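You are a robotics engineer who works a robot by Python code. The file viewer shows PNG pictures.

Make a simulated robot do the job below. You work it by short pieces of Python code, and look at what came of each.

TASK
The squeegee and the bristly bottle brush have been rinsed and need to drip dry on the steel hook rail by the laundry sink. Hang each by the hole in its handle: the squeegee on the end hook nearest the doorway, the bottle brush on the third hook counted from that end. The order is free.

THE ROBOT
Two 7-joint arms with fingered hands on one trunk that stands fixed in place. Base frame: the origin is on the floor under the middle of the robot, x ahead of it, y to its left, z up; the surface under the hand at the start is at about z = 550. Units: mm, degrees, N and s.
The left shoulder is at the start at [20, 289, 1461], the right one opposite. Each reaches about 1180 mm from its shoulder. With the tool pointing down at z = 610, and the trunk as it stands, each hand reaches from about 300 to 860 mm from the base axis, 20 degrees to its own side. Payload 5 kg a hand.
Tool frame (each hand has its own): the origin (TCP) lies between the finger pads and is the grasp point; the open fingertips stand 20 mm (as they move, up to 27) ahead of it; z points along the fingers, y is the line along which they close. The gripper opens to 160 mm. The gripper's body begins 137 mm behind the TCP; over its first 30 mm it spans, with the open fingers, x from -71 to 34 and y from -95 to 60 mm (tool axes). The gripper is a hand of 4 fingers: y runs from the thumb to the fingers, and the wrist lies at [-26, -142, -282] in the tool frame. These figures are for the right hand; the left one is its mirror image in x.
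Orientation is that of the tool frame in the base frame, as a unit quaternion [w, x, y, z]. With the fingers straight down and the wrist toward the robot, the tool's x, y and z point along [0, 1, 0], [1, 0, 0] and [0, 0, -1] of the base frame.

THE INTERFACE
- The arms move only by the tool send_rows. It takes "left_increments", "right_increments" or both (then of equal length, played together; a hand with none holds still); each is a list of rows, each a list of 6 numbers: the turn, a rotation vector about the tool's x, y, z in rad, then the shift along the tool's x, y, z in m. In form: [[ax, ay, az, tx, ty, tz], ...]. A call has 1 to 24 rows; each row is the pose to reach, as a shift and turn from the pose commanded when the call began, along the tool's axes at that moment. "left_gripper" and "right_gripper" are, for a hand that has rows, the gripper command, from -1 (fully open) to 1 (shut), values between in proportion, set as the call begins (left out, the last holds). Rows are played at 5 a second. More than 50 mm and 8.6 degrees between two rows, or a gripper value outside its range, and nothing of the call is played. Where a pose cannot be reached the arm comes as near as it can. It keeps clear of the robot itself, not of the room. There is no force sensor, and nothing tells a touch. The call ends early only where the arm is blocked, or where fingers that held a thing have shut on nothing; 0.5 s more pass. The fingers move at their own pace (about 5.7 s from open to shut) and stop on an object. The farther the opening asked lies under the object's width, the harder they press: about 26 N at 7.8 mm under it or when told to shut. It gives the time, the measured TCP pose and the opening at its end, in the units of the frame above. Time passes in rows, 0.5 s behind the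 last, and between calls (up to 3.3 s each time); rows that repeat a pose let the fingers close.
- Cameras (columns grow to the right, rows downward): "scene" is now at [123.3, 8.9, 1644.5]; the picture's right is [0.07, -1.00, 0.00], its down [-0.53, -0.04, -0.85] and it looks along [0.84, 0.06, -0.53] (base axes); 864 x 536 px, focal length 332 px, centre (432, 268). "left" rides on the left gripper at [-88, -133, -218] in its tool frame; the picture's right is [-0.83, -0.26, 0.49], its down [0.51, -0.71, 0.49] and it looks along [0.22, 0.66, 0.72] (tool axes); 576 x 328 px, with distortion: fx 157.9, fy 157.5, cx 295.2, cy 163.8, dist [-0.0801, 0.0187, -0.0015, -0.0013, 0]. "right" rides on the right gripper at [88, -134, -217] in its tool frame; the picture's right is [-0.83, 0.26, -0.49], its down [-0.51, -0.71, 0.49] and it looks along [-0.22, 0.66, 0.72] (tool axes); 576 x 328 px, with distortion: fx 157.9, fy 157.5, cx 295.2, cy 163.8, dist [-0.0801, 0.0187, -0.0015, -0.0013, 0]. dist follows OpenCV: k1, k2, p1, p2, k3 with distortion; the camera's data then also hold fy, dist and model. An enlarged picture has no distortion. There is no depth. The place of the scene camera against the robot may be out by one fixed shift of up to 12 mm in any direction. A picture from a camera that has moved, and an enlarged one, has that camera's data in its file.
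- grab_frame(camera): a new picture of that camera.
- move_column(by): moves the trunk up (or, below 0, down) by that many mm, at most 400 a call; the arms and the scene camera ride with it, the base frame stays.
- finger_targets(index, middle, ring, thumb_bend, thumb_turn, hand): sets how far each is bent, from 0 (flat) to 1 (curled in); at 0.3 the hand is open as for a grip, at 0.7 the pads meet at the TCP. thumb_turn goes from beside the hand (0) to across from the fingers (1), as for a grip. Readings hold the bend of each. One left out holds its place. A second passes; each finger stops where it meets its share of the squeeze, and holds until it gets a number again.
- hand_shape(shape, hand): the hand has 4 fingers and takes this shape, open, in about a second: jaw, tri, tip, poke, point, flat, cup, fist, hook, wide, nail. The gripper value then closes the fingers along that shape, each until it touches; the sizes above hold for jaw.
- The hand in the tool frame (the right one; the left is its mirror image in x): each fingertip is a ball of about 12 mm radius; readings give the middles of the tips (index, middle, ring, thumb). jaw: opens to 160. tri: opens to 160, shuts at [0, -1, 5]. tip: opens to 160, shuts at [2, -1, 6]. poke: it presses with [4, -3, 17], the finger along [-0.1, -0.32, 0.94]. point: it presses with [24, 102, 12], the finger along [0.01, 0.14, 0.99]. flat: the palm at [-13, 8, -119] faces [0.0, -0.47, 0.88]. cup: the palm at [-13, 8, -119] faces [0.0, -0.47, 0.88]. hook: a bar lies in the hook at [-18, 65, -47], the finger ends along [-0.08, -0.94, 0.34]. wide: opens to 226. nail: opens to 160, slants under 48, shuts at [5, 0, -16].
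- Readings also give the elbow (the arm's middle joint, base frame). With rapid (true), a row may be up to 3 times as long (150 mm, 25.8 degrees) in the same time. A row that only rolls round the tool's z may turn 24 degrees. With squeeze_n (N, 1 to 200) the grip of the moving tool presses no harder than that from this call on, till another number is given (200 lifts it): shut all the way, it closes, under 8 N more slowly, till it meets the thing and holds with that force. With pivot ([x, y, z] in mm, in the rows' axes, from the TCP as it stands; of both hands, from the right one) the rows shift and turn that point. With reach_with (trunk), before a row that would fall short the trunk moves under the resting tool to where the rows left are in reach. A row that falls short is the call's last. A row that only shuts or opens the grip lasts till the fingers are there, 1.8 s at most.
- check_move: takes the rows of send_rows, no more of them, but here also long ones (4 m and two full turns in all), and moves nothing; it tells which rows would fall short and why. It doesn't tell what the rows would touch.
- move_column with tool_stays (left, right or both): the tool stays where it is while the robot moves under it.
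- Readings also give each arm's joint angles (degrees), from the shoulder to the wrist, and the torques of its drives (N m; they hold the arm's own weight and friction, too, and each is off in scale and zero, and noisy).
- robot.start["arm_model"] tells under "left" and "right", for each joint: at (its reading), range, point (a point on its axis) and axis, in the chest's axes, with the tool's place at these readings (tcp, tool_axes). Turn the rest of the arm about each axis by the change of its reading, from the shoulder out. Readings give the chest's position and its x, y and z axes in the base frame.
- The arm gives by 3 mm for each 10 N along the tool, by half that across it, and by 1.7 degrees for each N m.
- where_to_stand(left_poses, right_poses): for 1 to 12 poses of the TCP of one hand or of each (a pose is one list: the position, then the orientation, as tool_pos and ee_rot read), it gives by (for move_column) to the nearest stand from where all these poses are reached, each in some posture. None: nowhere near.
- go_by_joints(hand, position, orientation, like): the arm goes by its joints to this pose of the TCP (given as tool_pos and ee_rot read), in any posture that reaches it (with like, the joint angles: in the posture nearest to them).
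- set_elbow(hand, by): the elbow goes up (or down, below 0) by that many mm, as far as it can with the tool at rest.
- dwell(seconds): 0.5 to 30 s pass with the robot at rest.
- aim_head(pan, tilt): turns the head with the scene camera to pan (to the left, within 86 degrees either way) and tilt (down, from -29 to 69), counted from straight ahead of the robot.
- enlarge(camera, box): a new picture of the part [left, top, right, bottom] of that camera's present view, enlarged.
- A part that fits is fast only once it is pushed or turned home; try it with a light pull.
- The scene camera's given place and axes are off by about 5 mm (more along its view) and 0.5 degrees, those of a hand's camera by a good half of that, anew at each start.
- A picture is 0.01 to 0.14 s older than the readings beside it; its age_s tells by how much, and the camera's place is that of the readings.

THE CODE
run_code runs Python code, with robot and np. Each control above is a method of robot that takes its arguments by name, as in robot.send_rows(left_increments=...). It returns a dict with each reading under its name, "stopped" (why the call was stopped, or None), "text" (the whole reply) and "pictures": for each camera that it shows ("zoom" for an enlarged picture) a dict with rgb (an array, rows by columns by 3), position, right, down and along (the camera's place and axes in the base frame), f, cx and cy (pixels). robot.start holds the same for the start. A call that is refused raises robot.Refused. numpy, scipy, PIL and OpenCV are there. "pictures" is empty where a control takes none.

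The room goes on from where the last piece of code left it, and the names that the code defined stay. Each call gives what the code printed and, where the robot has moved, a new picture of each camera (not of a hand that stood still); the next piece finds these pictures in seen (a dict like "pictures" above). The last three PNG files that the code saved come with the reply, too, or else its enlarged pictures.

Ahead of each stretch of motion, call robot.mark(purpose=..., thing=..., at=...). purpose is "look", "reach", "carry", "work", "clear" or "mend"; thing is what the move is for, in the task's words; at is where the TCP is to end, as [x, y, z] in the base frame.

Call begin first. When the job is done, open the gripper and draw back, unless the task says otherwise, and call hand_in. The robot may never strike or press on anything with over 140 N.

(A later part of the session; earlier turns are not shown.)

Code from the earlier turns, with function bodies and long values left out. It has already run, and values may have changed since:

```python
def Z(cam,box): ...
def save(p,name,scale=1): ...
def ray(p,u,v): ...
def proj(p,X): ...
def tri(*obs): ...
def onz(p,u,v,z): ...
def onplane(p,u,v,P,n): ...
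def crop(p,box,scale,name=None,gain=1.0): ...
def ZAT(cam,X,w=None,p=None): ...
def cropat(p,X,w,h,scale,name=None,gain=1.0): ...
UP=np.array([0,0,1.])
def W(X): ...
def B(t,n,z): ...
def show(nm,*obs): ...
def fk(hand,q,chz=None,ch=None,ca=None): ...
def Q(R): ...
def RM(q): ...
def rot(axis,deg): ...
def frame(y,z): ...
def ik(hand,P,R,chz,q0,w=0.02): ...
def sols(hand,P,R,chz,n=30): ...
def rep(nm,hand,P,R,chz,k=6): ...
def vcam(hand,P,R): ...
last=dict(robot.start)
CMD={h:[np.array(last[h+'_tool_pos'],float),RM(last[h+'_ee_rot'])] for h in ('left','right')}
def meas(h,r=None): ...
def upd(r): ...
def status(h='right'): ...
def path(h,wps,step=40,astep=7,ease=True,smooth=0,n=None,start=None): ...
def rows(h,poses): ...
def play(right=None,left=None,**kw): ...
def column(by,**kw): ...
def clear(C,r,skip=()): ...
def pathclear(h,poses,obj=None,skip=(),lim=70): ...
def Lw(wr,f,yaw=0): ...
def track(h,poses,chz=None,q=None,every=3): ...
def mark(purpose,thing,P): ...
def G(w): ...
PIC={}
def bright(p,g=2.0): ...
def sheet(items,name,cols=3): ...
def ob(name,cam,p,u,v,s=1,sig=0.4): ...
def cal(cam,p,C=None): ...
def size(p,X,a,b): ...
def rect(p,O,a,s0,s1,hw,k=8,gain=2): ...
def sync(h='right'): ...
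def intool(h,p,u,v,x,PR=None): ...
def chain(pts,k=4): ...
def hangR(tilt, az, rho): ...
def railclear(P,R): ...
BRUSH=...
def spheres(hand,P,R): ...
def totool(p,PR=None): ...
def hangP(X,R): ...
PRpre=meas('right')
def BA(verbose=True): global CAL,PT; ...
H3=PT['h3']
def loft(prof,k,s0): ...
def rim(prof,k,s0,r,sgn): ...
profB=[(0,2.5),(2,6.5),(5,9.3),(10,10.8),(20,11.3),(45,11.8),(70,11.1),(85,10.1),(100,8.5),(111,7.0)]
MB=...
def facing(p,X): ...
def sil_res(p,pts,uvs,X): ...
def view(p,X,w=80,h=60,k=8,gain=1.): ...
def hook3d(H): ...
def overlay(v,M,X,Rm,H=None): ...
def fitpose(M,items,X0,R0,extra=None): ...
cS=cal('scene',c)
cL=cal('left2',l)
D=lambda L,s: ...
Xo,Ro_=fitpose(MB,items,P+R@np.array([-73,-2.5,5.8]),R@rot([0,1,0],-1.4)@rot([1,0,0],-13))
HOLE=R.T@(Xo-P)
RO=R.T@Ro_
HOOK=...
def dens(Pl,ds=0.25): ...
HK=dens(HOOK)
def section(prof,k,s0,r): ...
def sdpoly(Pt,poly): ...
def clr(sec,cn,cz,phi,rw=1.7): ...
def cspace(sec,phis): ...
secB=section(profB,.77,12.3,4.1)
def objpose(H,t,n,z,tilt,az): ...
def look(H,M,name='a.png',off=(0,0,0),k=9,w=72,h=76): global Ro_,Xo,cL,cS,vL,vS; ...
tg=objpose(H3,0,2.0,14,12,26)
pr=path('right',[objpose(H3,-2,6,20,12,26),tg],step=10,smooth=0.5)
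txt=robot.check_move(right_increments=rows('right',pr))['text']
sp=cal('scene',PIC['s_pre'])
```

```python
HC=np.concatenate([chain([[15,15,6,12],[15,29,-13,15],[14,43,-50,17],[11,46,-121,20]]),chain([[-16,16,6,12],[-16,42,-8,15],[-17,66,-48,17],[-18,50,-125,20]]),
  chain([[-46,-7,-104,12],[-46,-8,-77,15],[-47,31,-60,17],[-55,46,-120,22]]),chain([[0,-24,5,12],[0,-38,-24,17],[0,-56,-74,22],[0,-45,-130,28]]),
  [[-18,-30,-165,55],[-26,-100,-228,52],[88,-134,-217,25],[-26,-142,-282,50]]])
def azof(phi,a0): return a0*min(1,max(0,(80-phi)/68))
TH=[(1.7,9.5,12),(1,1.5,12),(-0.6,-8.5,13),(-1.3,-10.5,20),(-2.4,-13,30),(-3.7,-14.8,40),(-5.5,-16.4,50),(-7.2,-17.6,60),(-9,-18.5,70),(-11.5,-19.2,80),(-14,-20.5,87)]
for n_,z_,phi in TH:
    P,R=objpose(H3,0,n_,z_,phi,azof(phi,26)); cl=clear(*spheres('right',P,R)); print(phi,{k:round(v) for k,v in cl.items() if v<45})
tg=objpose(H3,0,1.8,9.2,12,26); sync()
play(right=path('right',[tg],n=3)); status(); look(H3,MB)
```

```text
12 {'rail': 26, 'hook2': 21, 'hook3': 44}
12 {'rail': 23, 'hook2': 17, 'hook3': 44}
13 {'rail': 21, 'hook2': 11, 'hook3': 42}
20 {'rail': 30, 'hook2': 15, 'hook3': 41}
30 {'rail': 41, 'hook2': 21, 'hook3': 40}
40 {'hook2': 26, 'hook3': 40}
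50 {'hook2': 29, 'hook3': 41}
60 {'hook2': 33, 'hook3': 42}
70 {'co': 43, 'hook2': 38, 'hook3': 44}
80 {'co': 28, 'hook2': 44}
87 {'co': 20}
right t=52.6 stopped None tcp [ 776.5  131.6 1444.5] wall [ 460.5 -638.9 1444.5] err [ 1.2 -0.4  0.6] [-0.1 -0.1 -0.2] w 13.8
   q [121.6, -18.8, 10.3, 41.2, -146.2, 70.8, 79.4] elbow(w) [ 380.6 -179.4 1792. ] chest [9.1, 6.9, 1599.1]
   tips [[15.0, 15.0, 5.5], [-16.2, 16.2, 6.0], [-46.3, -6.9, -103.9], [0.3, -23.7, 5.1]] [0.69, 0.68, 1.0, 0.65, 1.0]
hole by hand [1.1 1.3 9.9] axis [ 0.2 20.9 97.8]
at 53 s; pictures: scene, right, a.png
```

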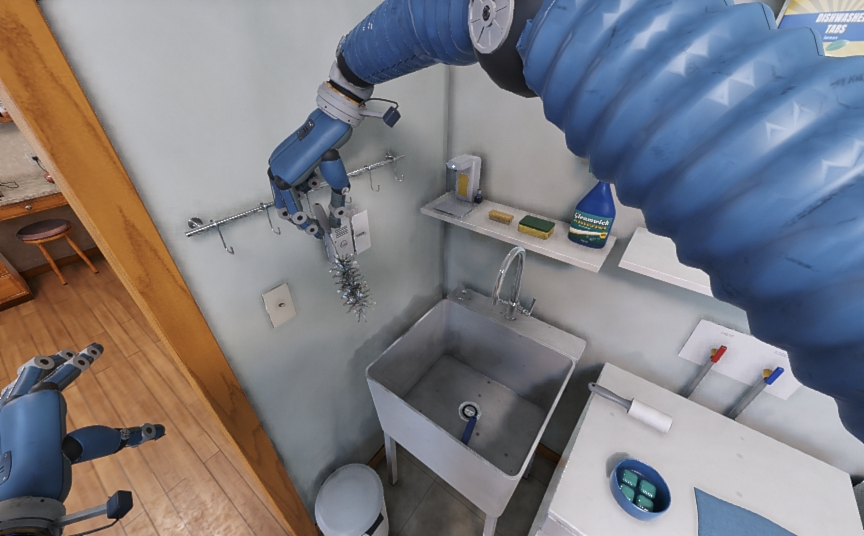

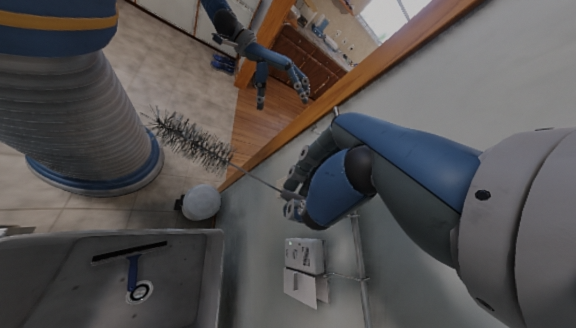

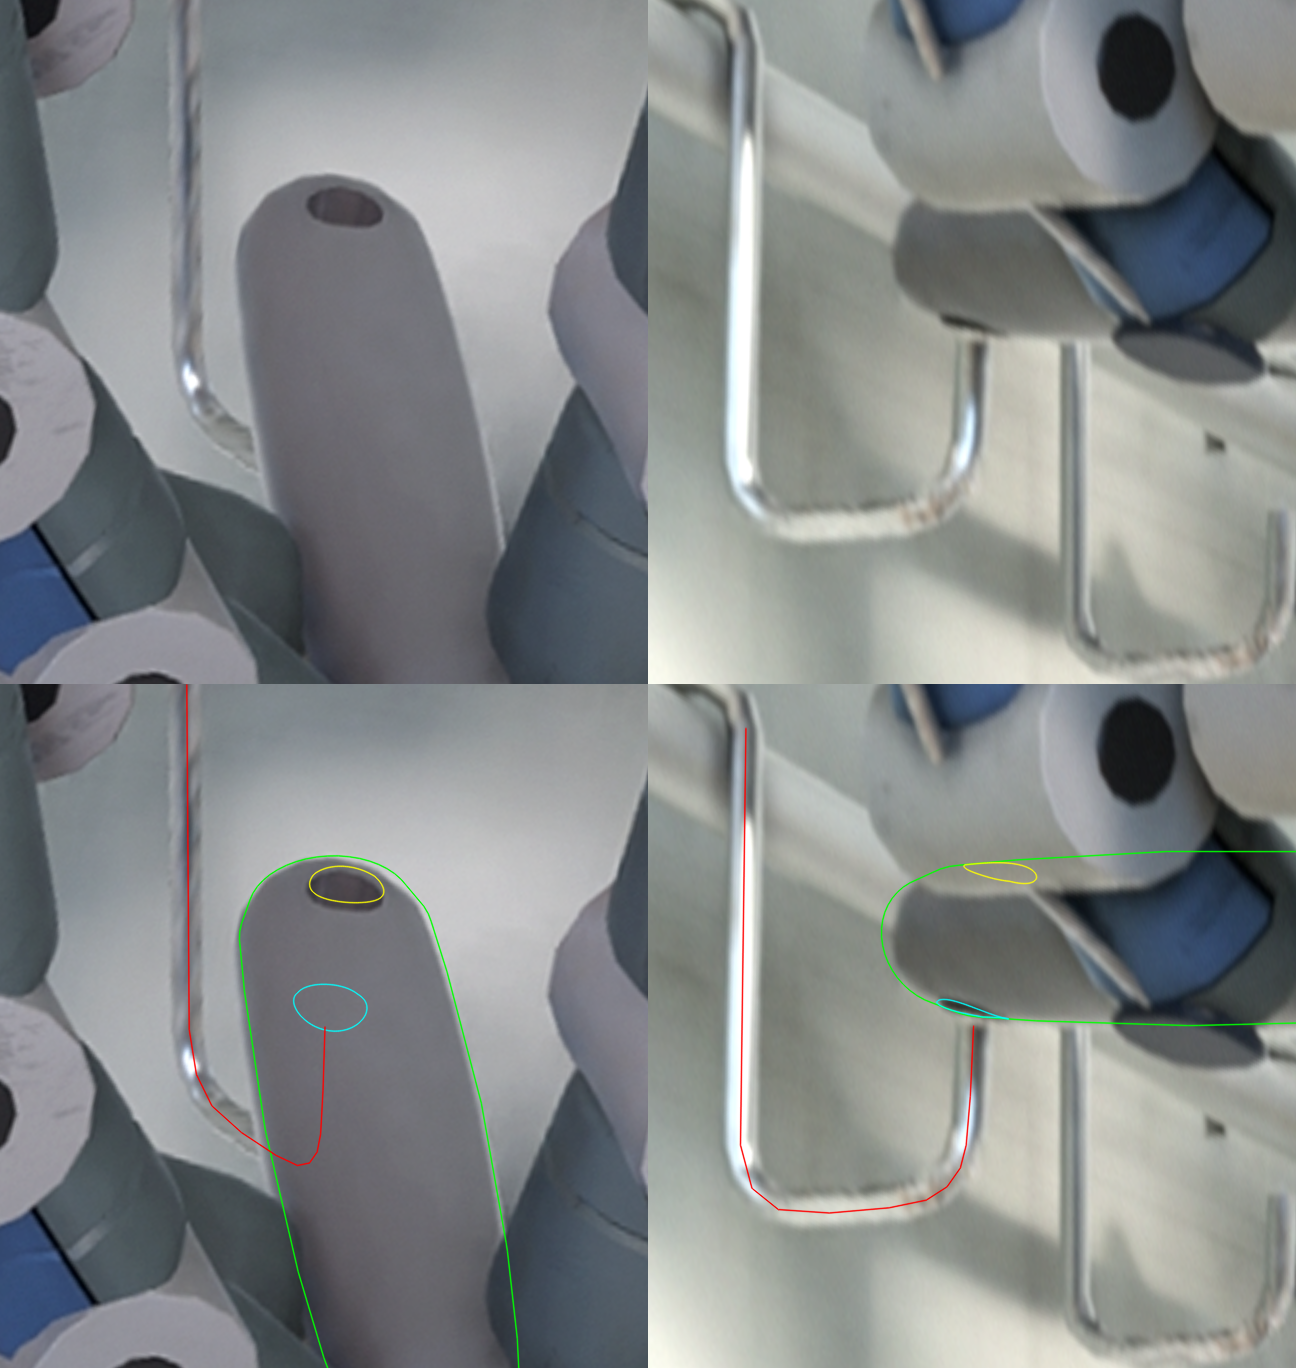

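```python
tq0=np.array(last['right_joint torques'])
pr=path('right',[objpose(H3,-0.6,1.3,2,12,26),objpose(H3,-0.6,0,-7.5,13,26)],step=3)
play(right=pr); status(); look(H3,MB,off=(0,0,-8)); print(tq0,last['right_joint torques'])
```

```text
right t=54.5 stopped None tcp [ 775.7  134.2 1424.3] wall [ 458.1 -640.2 1424.3] err [-0.6  0.3 -1.8] [-0.   0.2 -0.1] w 13.8
   q [121.6, -18.9, 10.4, 43.8, -145.3, 68.0, 77.3] elbow(w) [ 379.4 -181.3 1790.3] chest [9.2, 6.8, 1599.1]
   tips [[15.0, 15.0, 5.5], [-16.2, 16.2, 6.0], [-46.3, -6.9, -103.9], [0.3, -23.7, 5.1]] [0.69, 0.68, 1.0, 0.65, 1.0]
hole by hand [-1.3  0.2 -9.5] axis [ 0.2 22.2 97.5]
[ 54.   10.7   3.7 -22.1   3.   -0.1   0.1] [52.3, 11.11, 3.14, -22.97, 2.92, 0.07, 0.14]
at 55 s; pictures: scene, right, a.png
```

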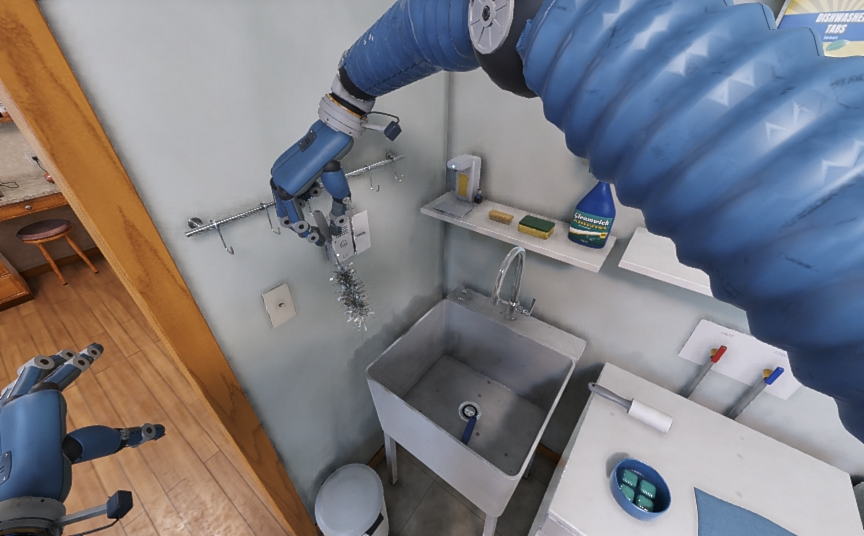

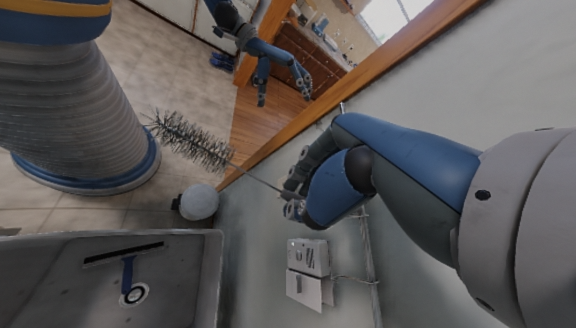

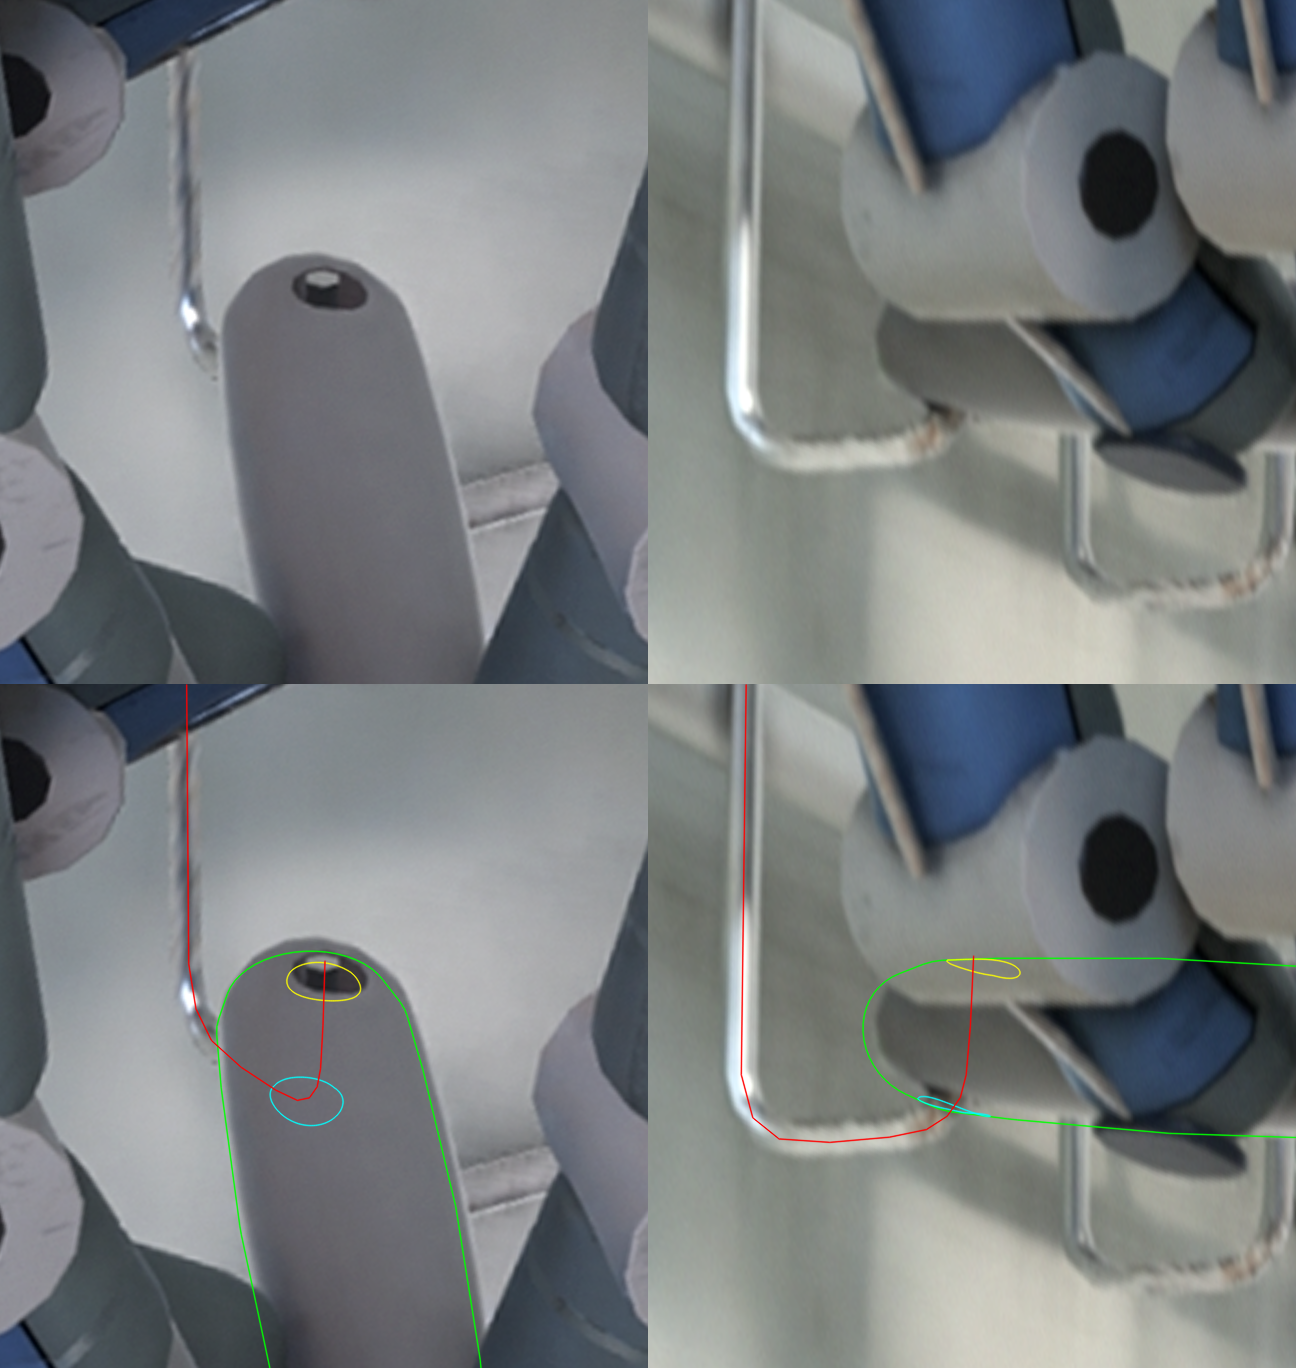

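```python
THa=np.array(TH[2:])
def thpose(H,phi,a0,dt=0,dn=0,dz=0,tab=None):
    tab=THa if tab is None else tab
    return objpose(H,dt,np.interp(phi,tab[:,2],tab[:,0])+dn,np.interp(phi,tab[:,2],tab[:,1])+dz,phi,azof(phi,a0))
def halfsync(k=0.5):
    P,R=meas('right'); CMD['right'][0]=CMD['right'][0]+k*((P+R@HOLE)-(CMD['right'][0]+CMD['right'][1]@HOLE))
def grip(name='b.png'):
    g=Z('right',[140,100,330,230]); save(bright(g,1.5),name,1.5); return g
g0=grip('c.png'); halfsync()
pr=[thpose(H3,f,26) for f in np.linspace(13,34,8)[1:]]
mark('carry','bottle brush',thpose(H3,85,26)[0])
txt=robot.check_move(right_increments=rows('right',pr))['text']; print(txt[:60])
if txt.startswith('every row'):
    play(right=pr); status(); look(H3,MB,off=(0,0,-12)); print(last['right_joint torques']); g1=grip()
```

```text
every row is in reach
right fingertips at the last pose, as 
right t=56.5 stopped None tcp [ 787.7  131.3 1398.5] wall [ 468.7 -646.6 1398.5] err [-0.1  0.7  2.6] [-0.2 -0.   0.2] w 13.8
   q [126.2, -6.0, 24.3, 69.3, -140.2, 42.7, 43.5] elbow(w) [ 444.2 -114.4 1833.5] chest [10.0, 4.3, 1598.2]
   tips [[15.0, 15.0, 5.5], [-16.2, 16.2, 6.0], [-46.3, -6.9, -103.9], [0.3, -23.7, 5.1]] [0.69, 0.68, 1.0, 0.65, 1.0]
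hole by hand [  0.1  -2.1 -11.1] axis [ 0.4 56.1 82.8]
[51.87, 8.85, 10.75, -21.13, 2.9, 0.29, 0.08]
at 57 s; pictures: scene, right, c.png, a.png, b.png
```

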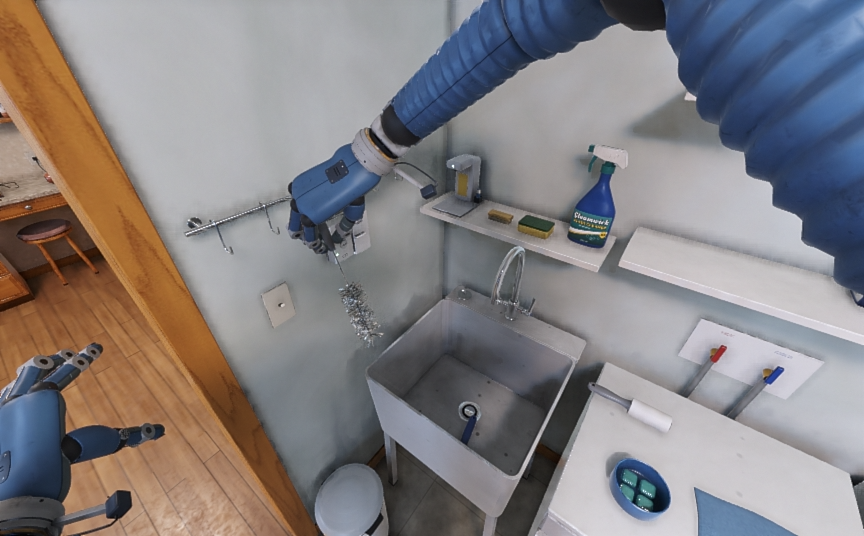

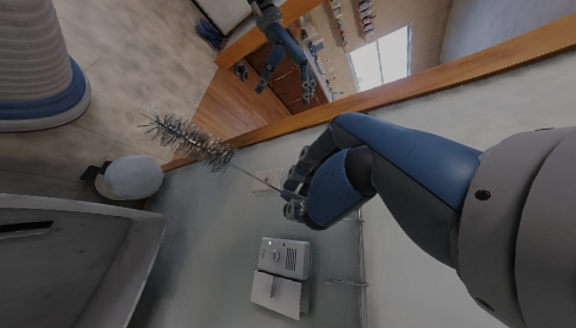

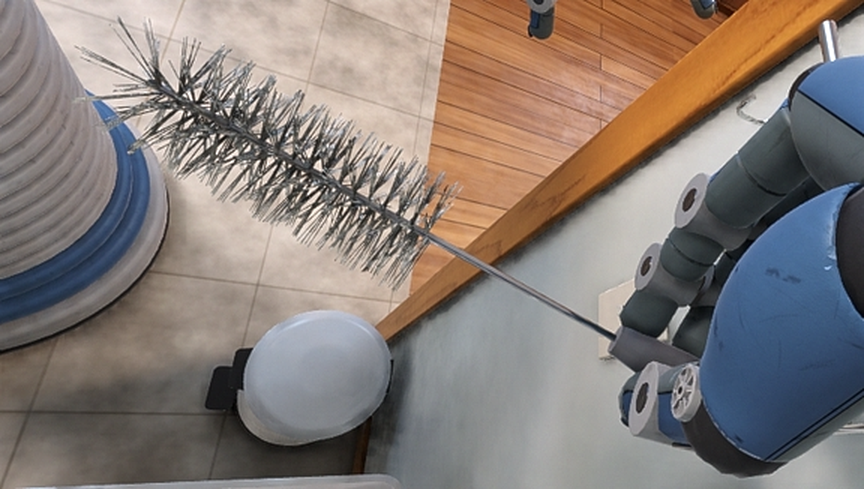

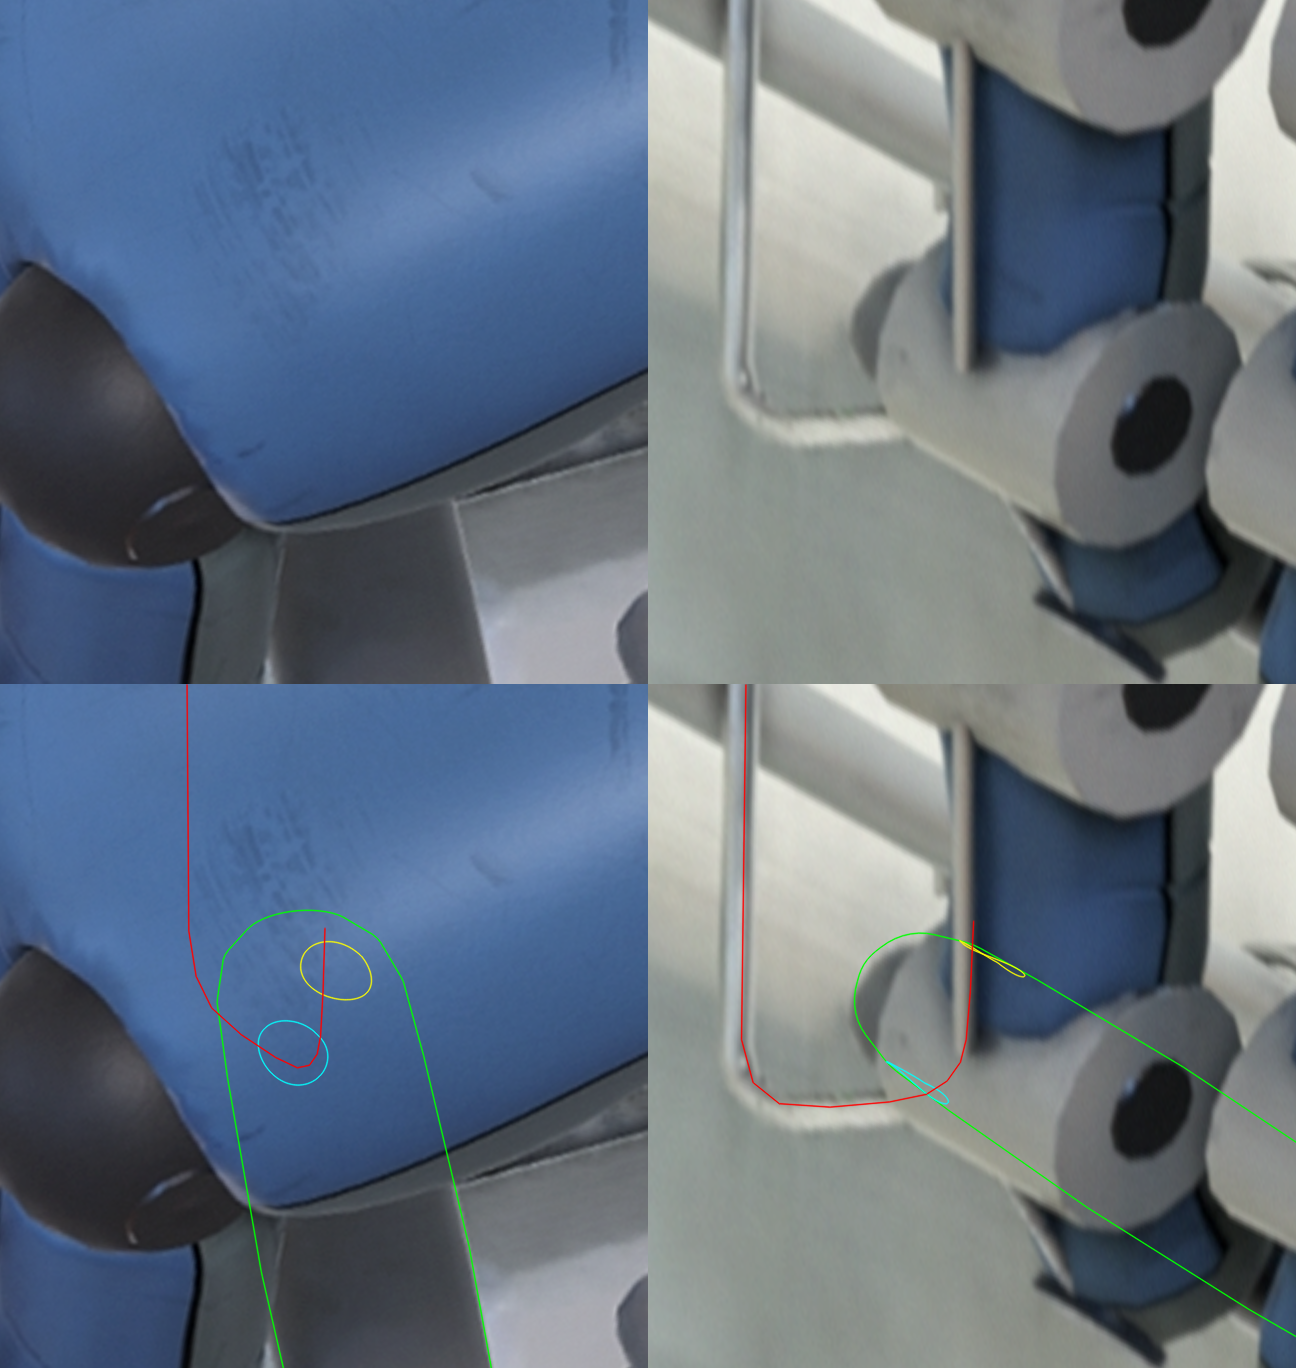

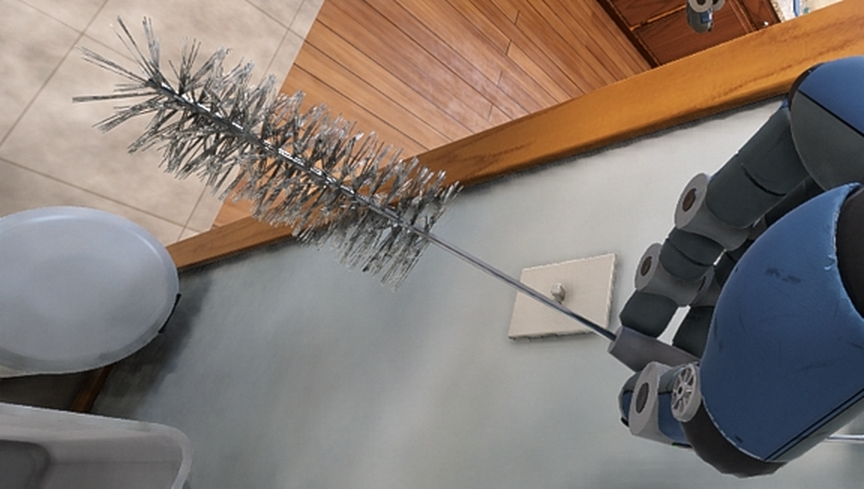

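```python
halfsync(0.7)
pr=[thpose(H3,f,26) for f in np.linspace(34,58,8)[1:]]
txt=robot.check_move(right_increments=rows('right',pr))['text']; print(txt[:60])
if txt.startswith('every row'):
    play(right=pr); status(); look(H3,MB,off=(0,0,-12)); print(last['right_joint torques']); g1=grip()
```

```text
every row is in reach
right fingertips at the last pose, as 
right t=58.4 stopped None tcp [ 809.3  136.8 1369.1] wall [ 480.2 -665.7 1369.1] err [0.5 2.5 0.1] [-0.2  0.3 -0.1] w 12.8
   q [113.0, 12.5, 45.3, 81.1, -139.2, 22.4, 2.3] elbow(w) [ 566.4  -49.  1751.6] chest [7.8, 3.3, 1598.7]
   tips [[15.0, 15.0, 5.5], [-15.1, 17.4, 6.3], [-46.3, -6.9, -103.9], [0.3, -23.7, 5.1]] [0.69, 0.68, 1.0, 0.65, 1.0]
hole by hand [  0.5  -4.7 -17.5] axis [ 0.4 84.5 53.4]
[55.43, 2.42, 23.52, -14.74, 2.15, 1.79, 0.09]
at 58 s; pictures: scene, right, a.png, b.png
```

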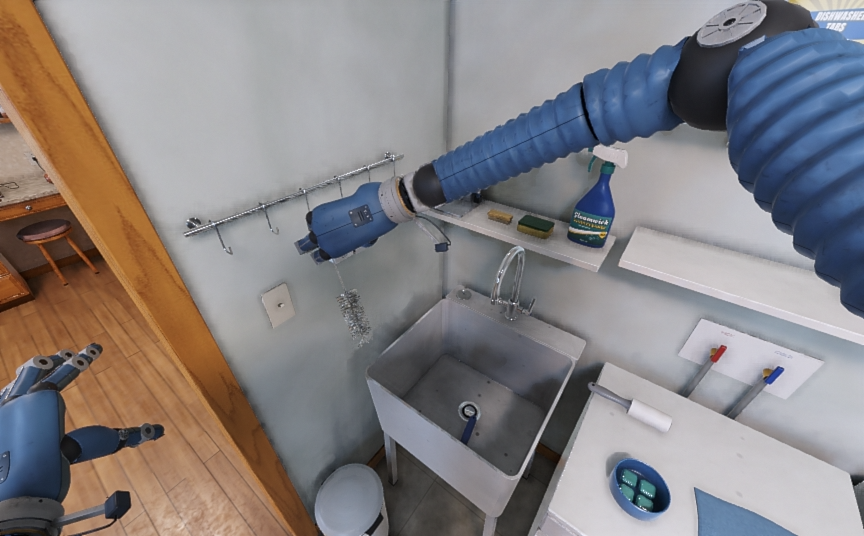

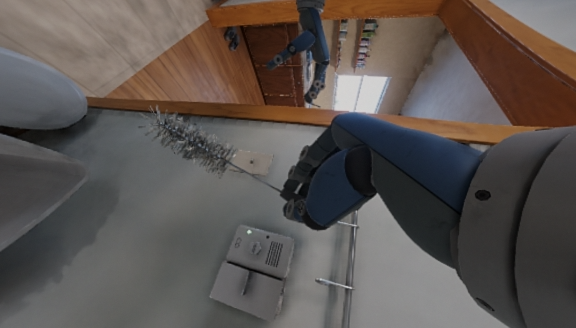

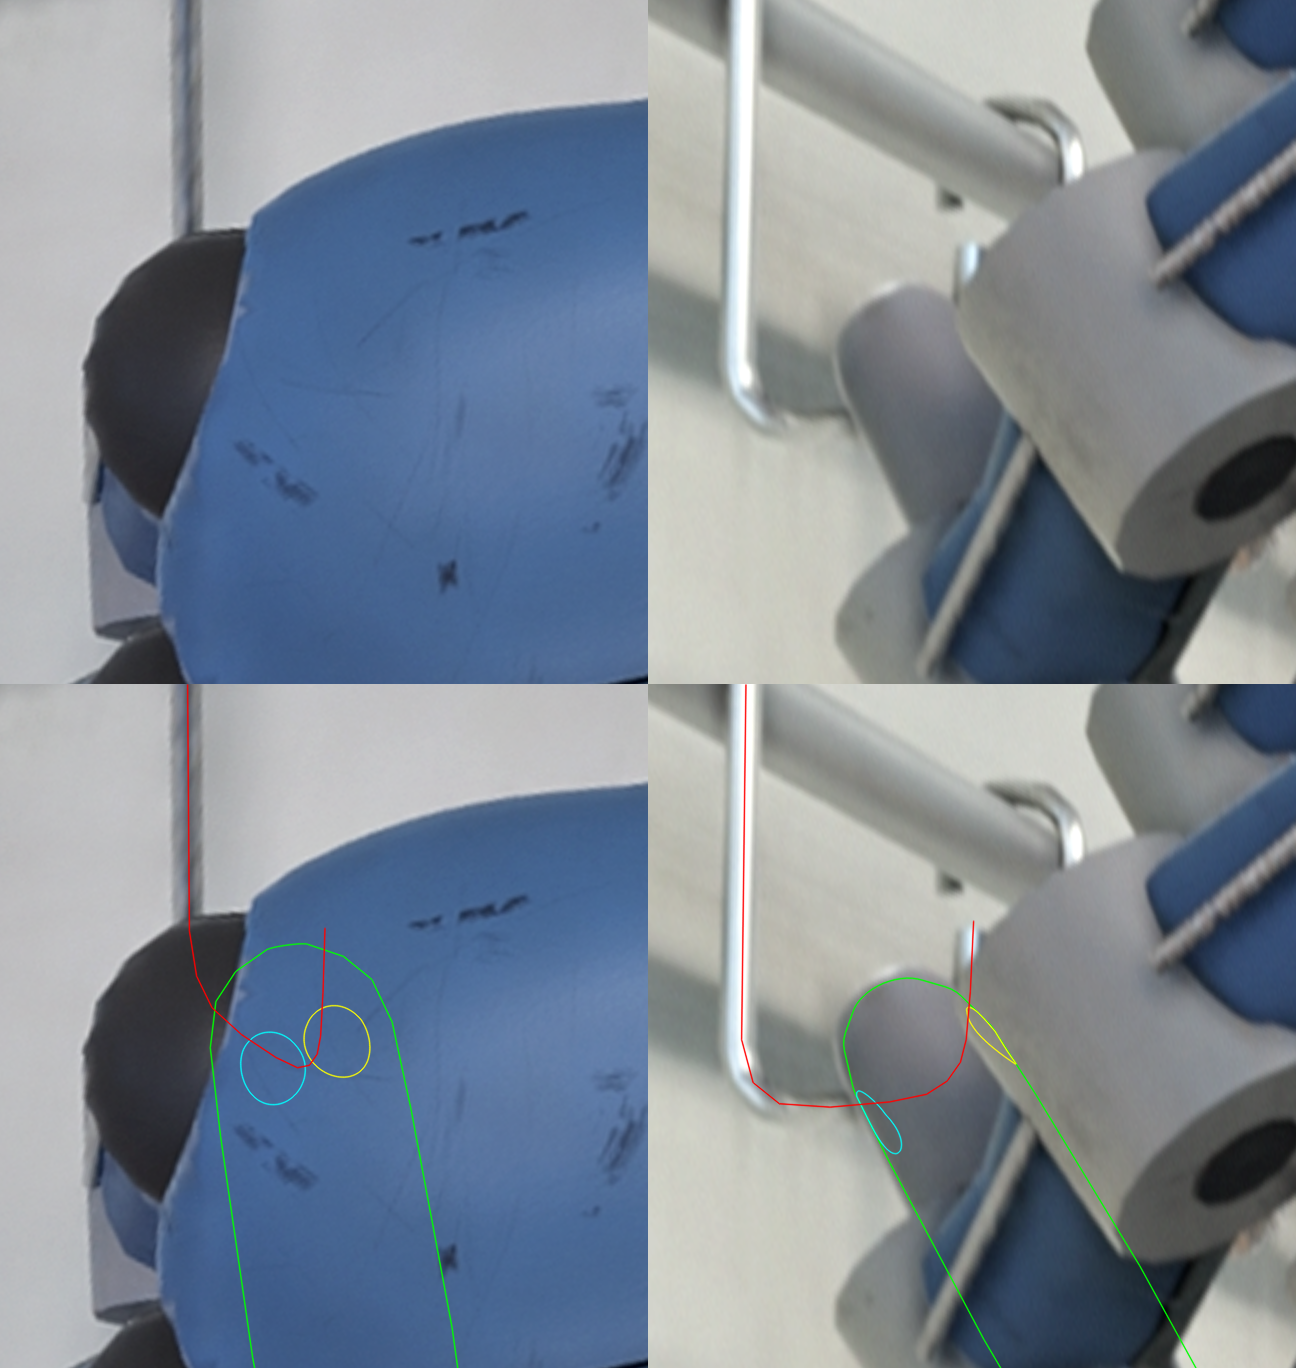

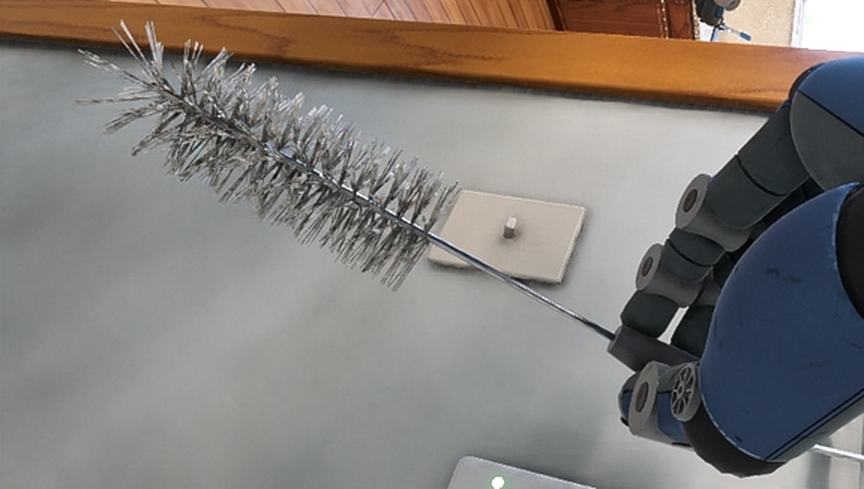

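```python
halfsync(0.7)
pr=[thpose(H3,f,26) for f in np.linspace(58,86,8)[1:]]
pathclear('right',pr,BRUSH,lim=45); track('right',pr)
txt=robot.check_move(right_increments=rows('right',pr))['text']; print(txt[:60])
if txt.startswith('every row'):
    play(right=pr); status(); look(H3,MB,off=(0,0,-16)); print(last['right_joint torques']); g1=grip()
```

```text
right 7 {('hand', 'co'): (21, 6), ('hand', 'hook2'): (34, 0), ('hand', 'hook3'): (42, 0), ('obj', 'rail'): (41, 4), ('obj', 'co'): (36, 6), ('obj', 'hook3'): (-11, 0)}
0 [ 108.   14.   50.   80. -140.   21.   -4.] 0.0 elb [ 579.  -47. 1717.]
3 [  95.   20.   64.   80. -143.   17.  -23.] 0.0 elb [ 611.  -22. 1625.]
6 [  82.   21.   77.   76. -146.   20.  -39.] 0.0 elb [ 611.  -12. 1531.]
every row is in reach
right fingertips at the last pose, as 
right t=61.1 stopped None tcp [ 846.4  160.1 1352.1] wall [ 490.2 -708.3 1352.1] err [ 0.3 -2.2 -0.1] [-0.2  0.   0.1] w 12.7
   q [83.7, 21.8, 74.4, 77.3, -139.4, 20.5, -44.5] elbow(w) [ 614.5   -7.2 1543.8] chest [7.8, 3.8, 1598.7]
   tips [[15.0, 15.0, 5.5], [-15.1, 17.4, 6.3], [-46.3, -6.9, -103.9], [0.3, -23.7, 5.1]] [0.69, 0.67, 1.0, 0.65, 1.0]
hole by hand [  0.3 -15.9 -20.4] axis [ 0.4 99.8  7. ]
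[52.69, -1.92, 26.22, 0.37, 1.47, 4.39, 0.14]
at 61 s; pictures: scene, right, a.png, b.png
```

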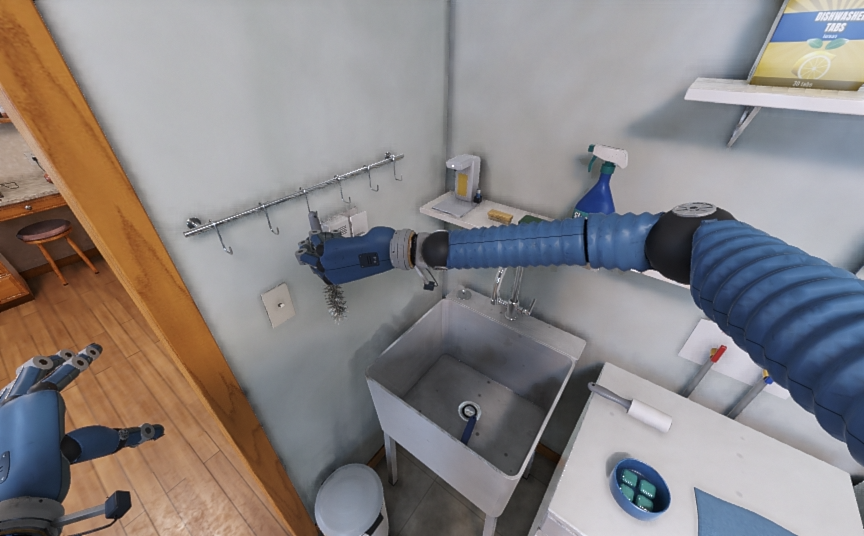

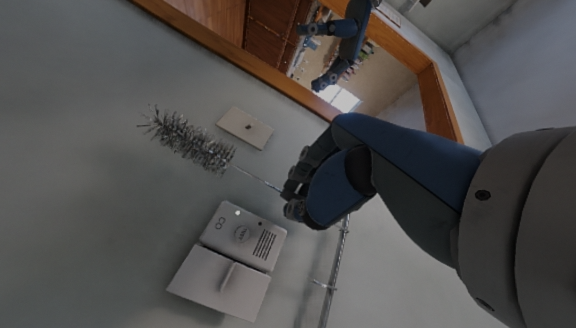

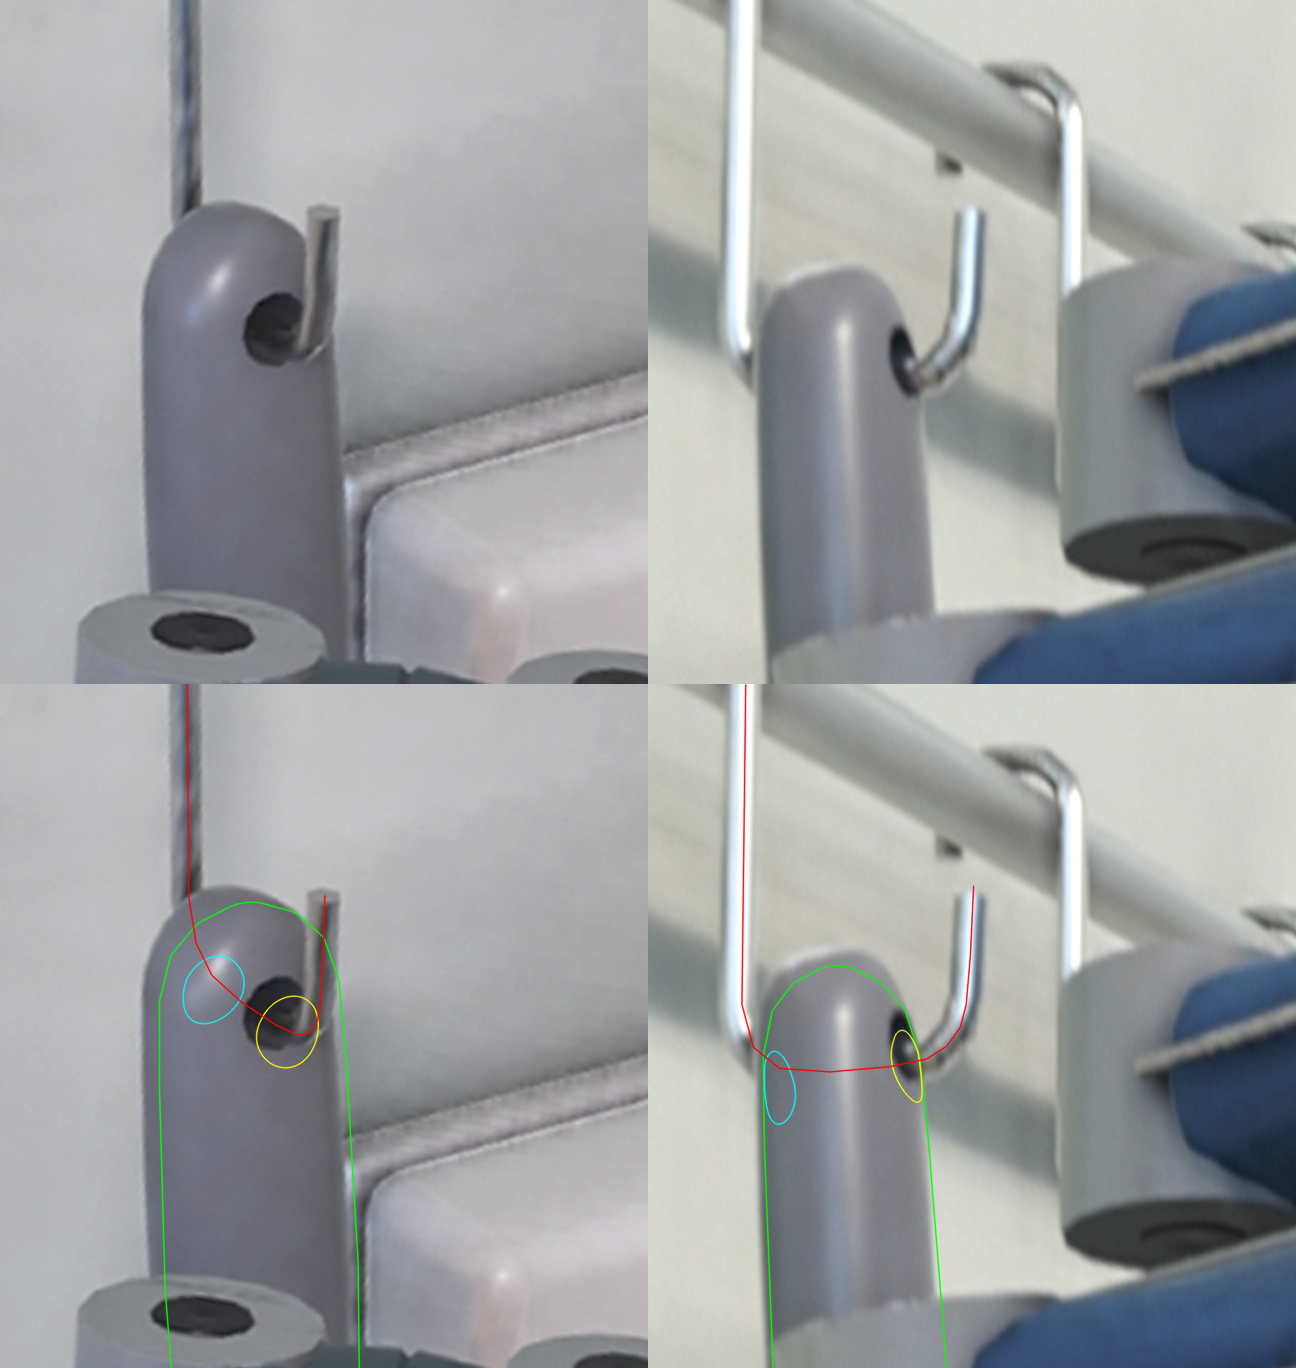

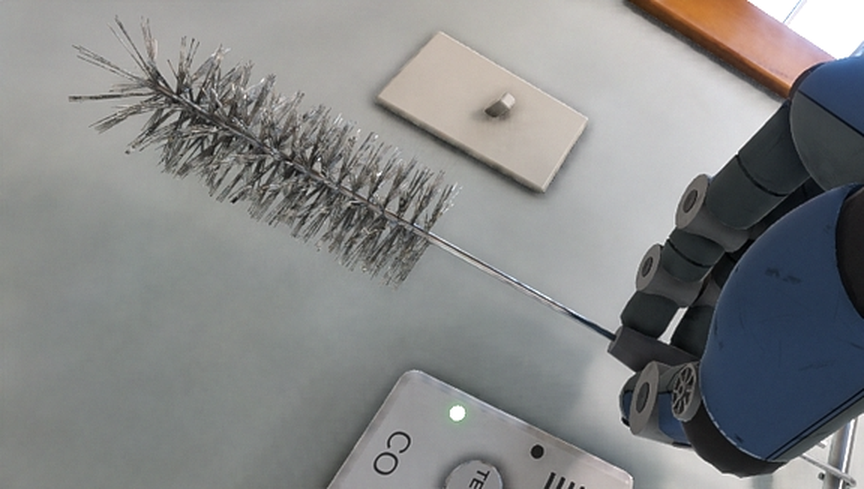

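```python
sync(); tg=objpose(H3,0.8,-14.5,-23,89,0)
play(right=path('right',[tg],n=3))
P,R=CMD['right']; back=(P-110*R[:,2],R); mark('clear','bottle brush',back[0])
play(right=[(P,R)],right_gripper=G(40)); status()
if last['right_gripper_width']>32:
    play(right=path('right',[back],step=25)); status()
a=ZAT('scene',H3-150*UP,w=260); save(a,'a.png',1.5)
cS=cal('scene',ZAT('scene',H3,w=110)); cL=cal('left2',ZAT('left',H3,w=130))
sheet([view(cS,H3-16*UP,72,76,9,1.1),view(cL,H3-16*UP,72,76,9,1.4)],'b.png',2);
```

```text
right t=63.5 stopped None tcp [ 847.7  160.4 1349. ] wall [ 491.  -709.4 1349. ] err [ 0.2  1.2 -0.1] [-0.2  0.1  0.1] w 39.0
   q [80.7, 21.7, 76.7, 75.9, -139.5, 22.5, -48.1] elbow(w) [ 609.2   -9.5 1521.5] chest [9.7, 4.4, 1599.0]
   tips [[15.3, 31.9, 5.8], [-15.8, 31.6, 6.8], [-44.5, -11.0, -86.9], [-0.3, -33.5, 4.5]] [0.6, 0.6, 0.95, 0.6, 1.0]
right t=65.4 stopped None tcp [ 756.9   97.8 1350.9] wall [ 470.3 -601.1 1350.9] err [ 0.7  1.6 -1.3] [-0.2  0.1  0.1] w 38.7
   q [76.1, 35.5, 82.0, 96.5, -136.4, 14.9, -58.4] elbow(w) [ 645.6   97.1 1501.5] chest [8.0, 3.0, 1599.8]
   tips [[15.3, 31.9, 5.8], [-15.8, 31.6, 6.8], [-44.5, -11.0, -86.9], [-0.3, -33.5, 4.5]] [0.6, 0.6, 0.95, 0.6, 1.0]
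at 65 s; pictures: scene, right, a.png, b.png
```

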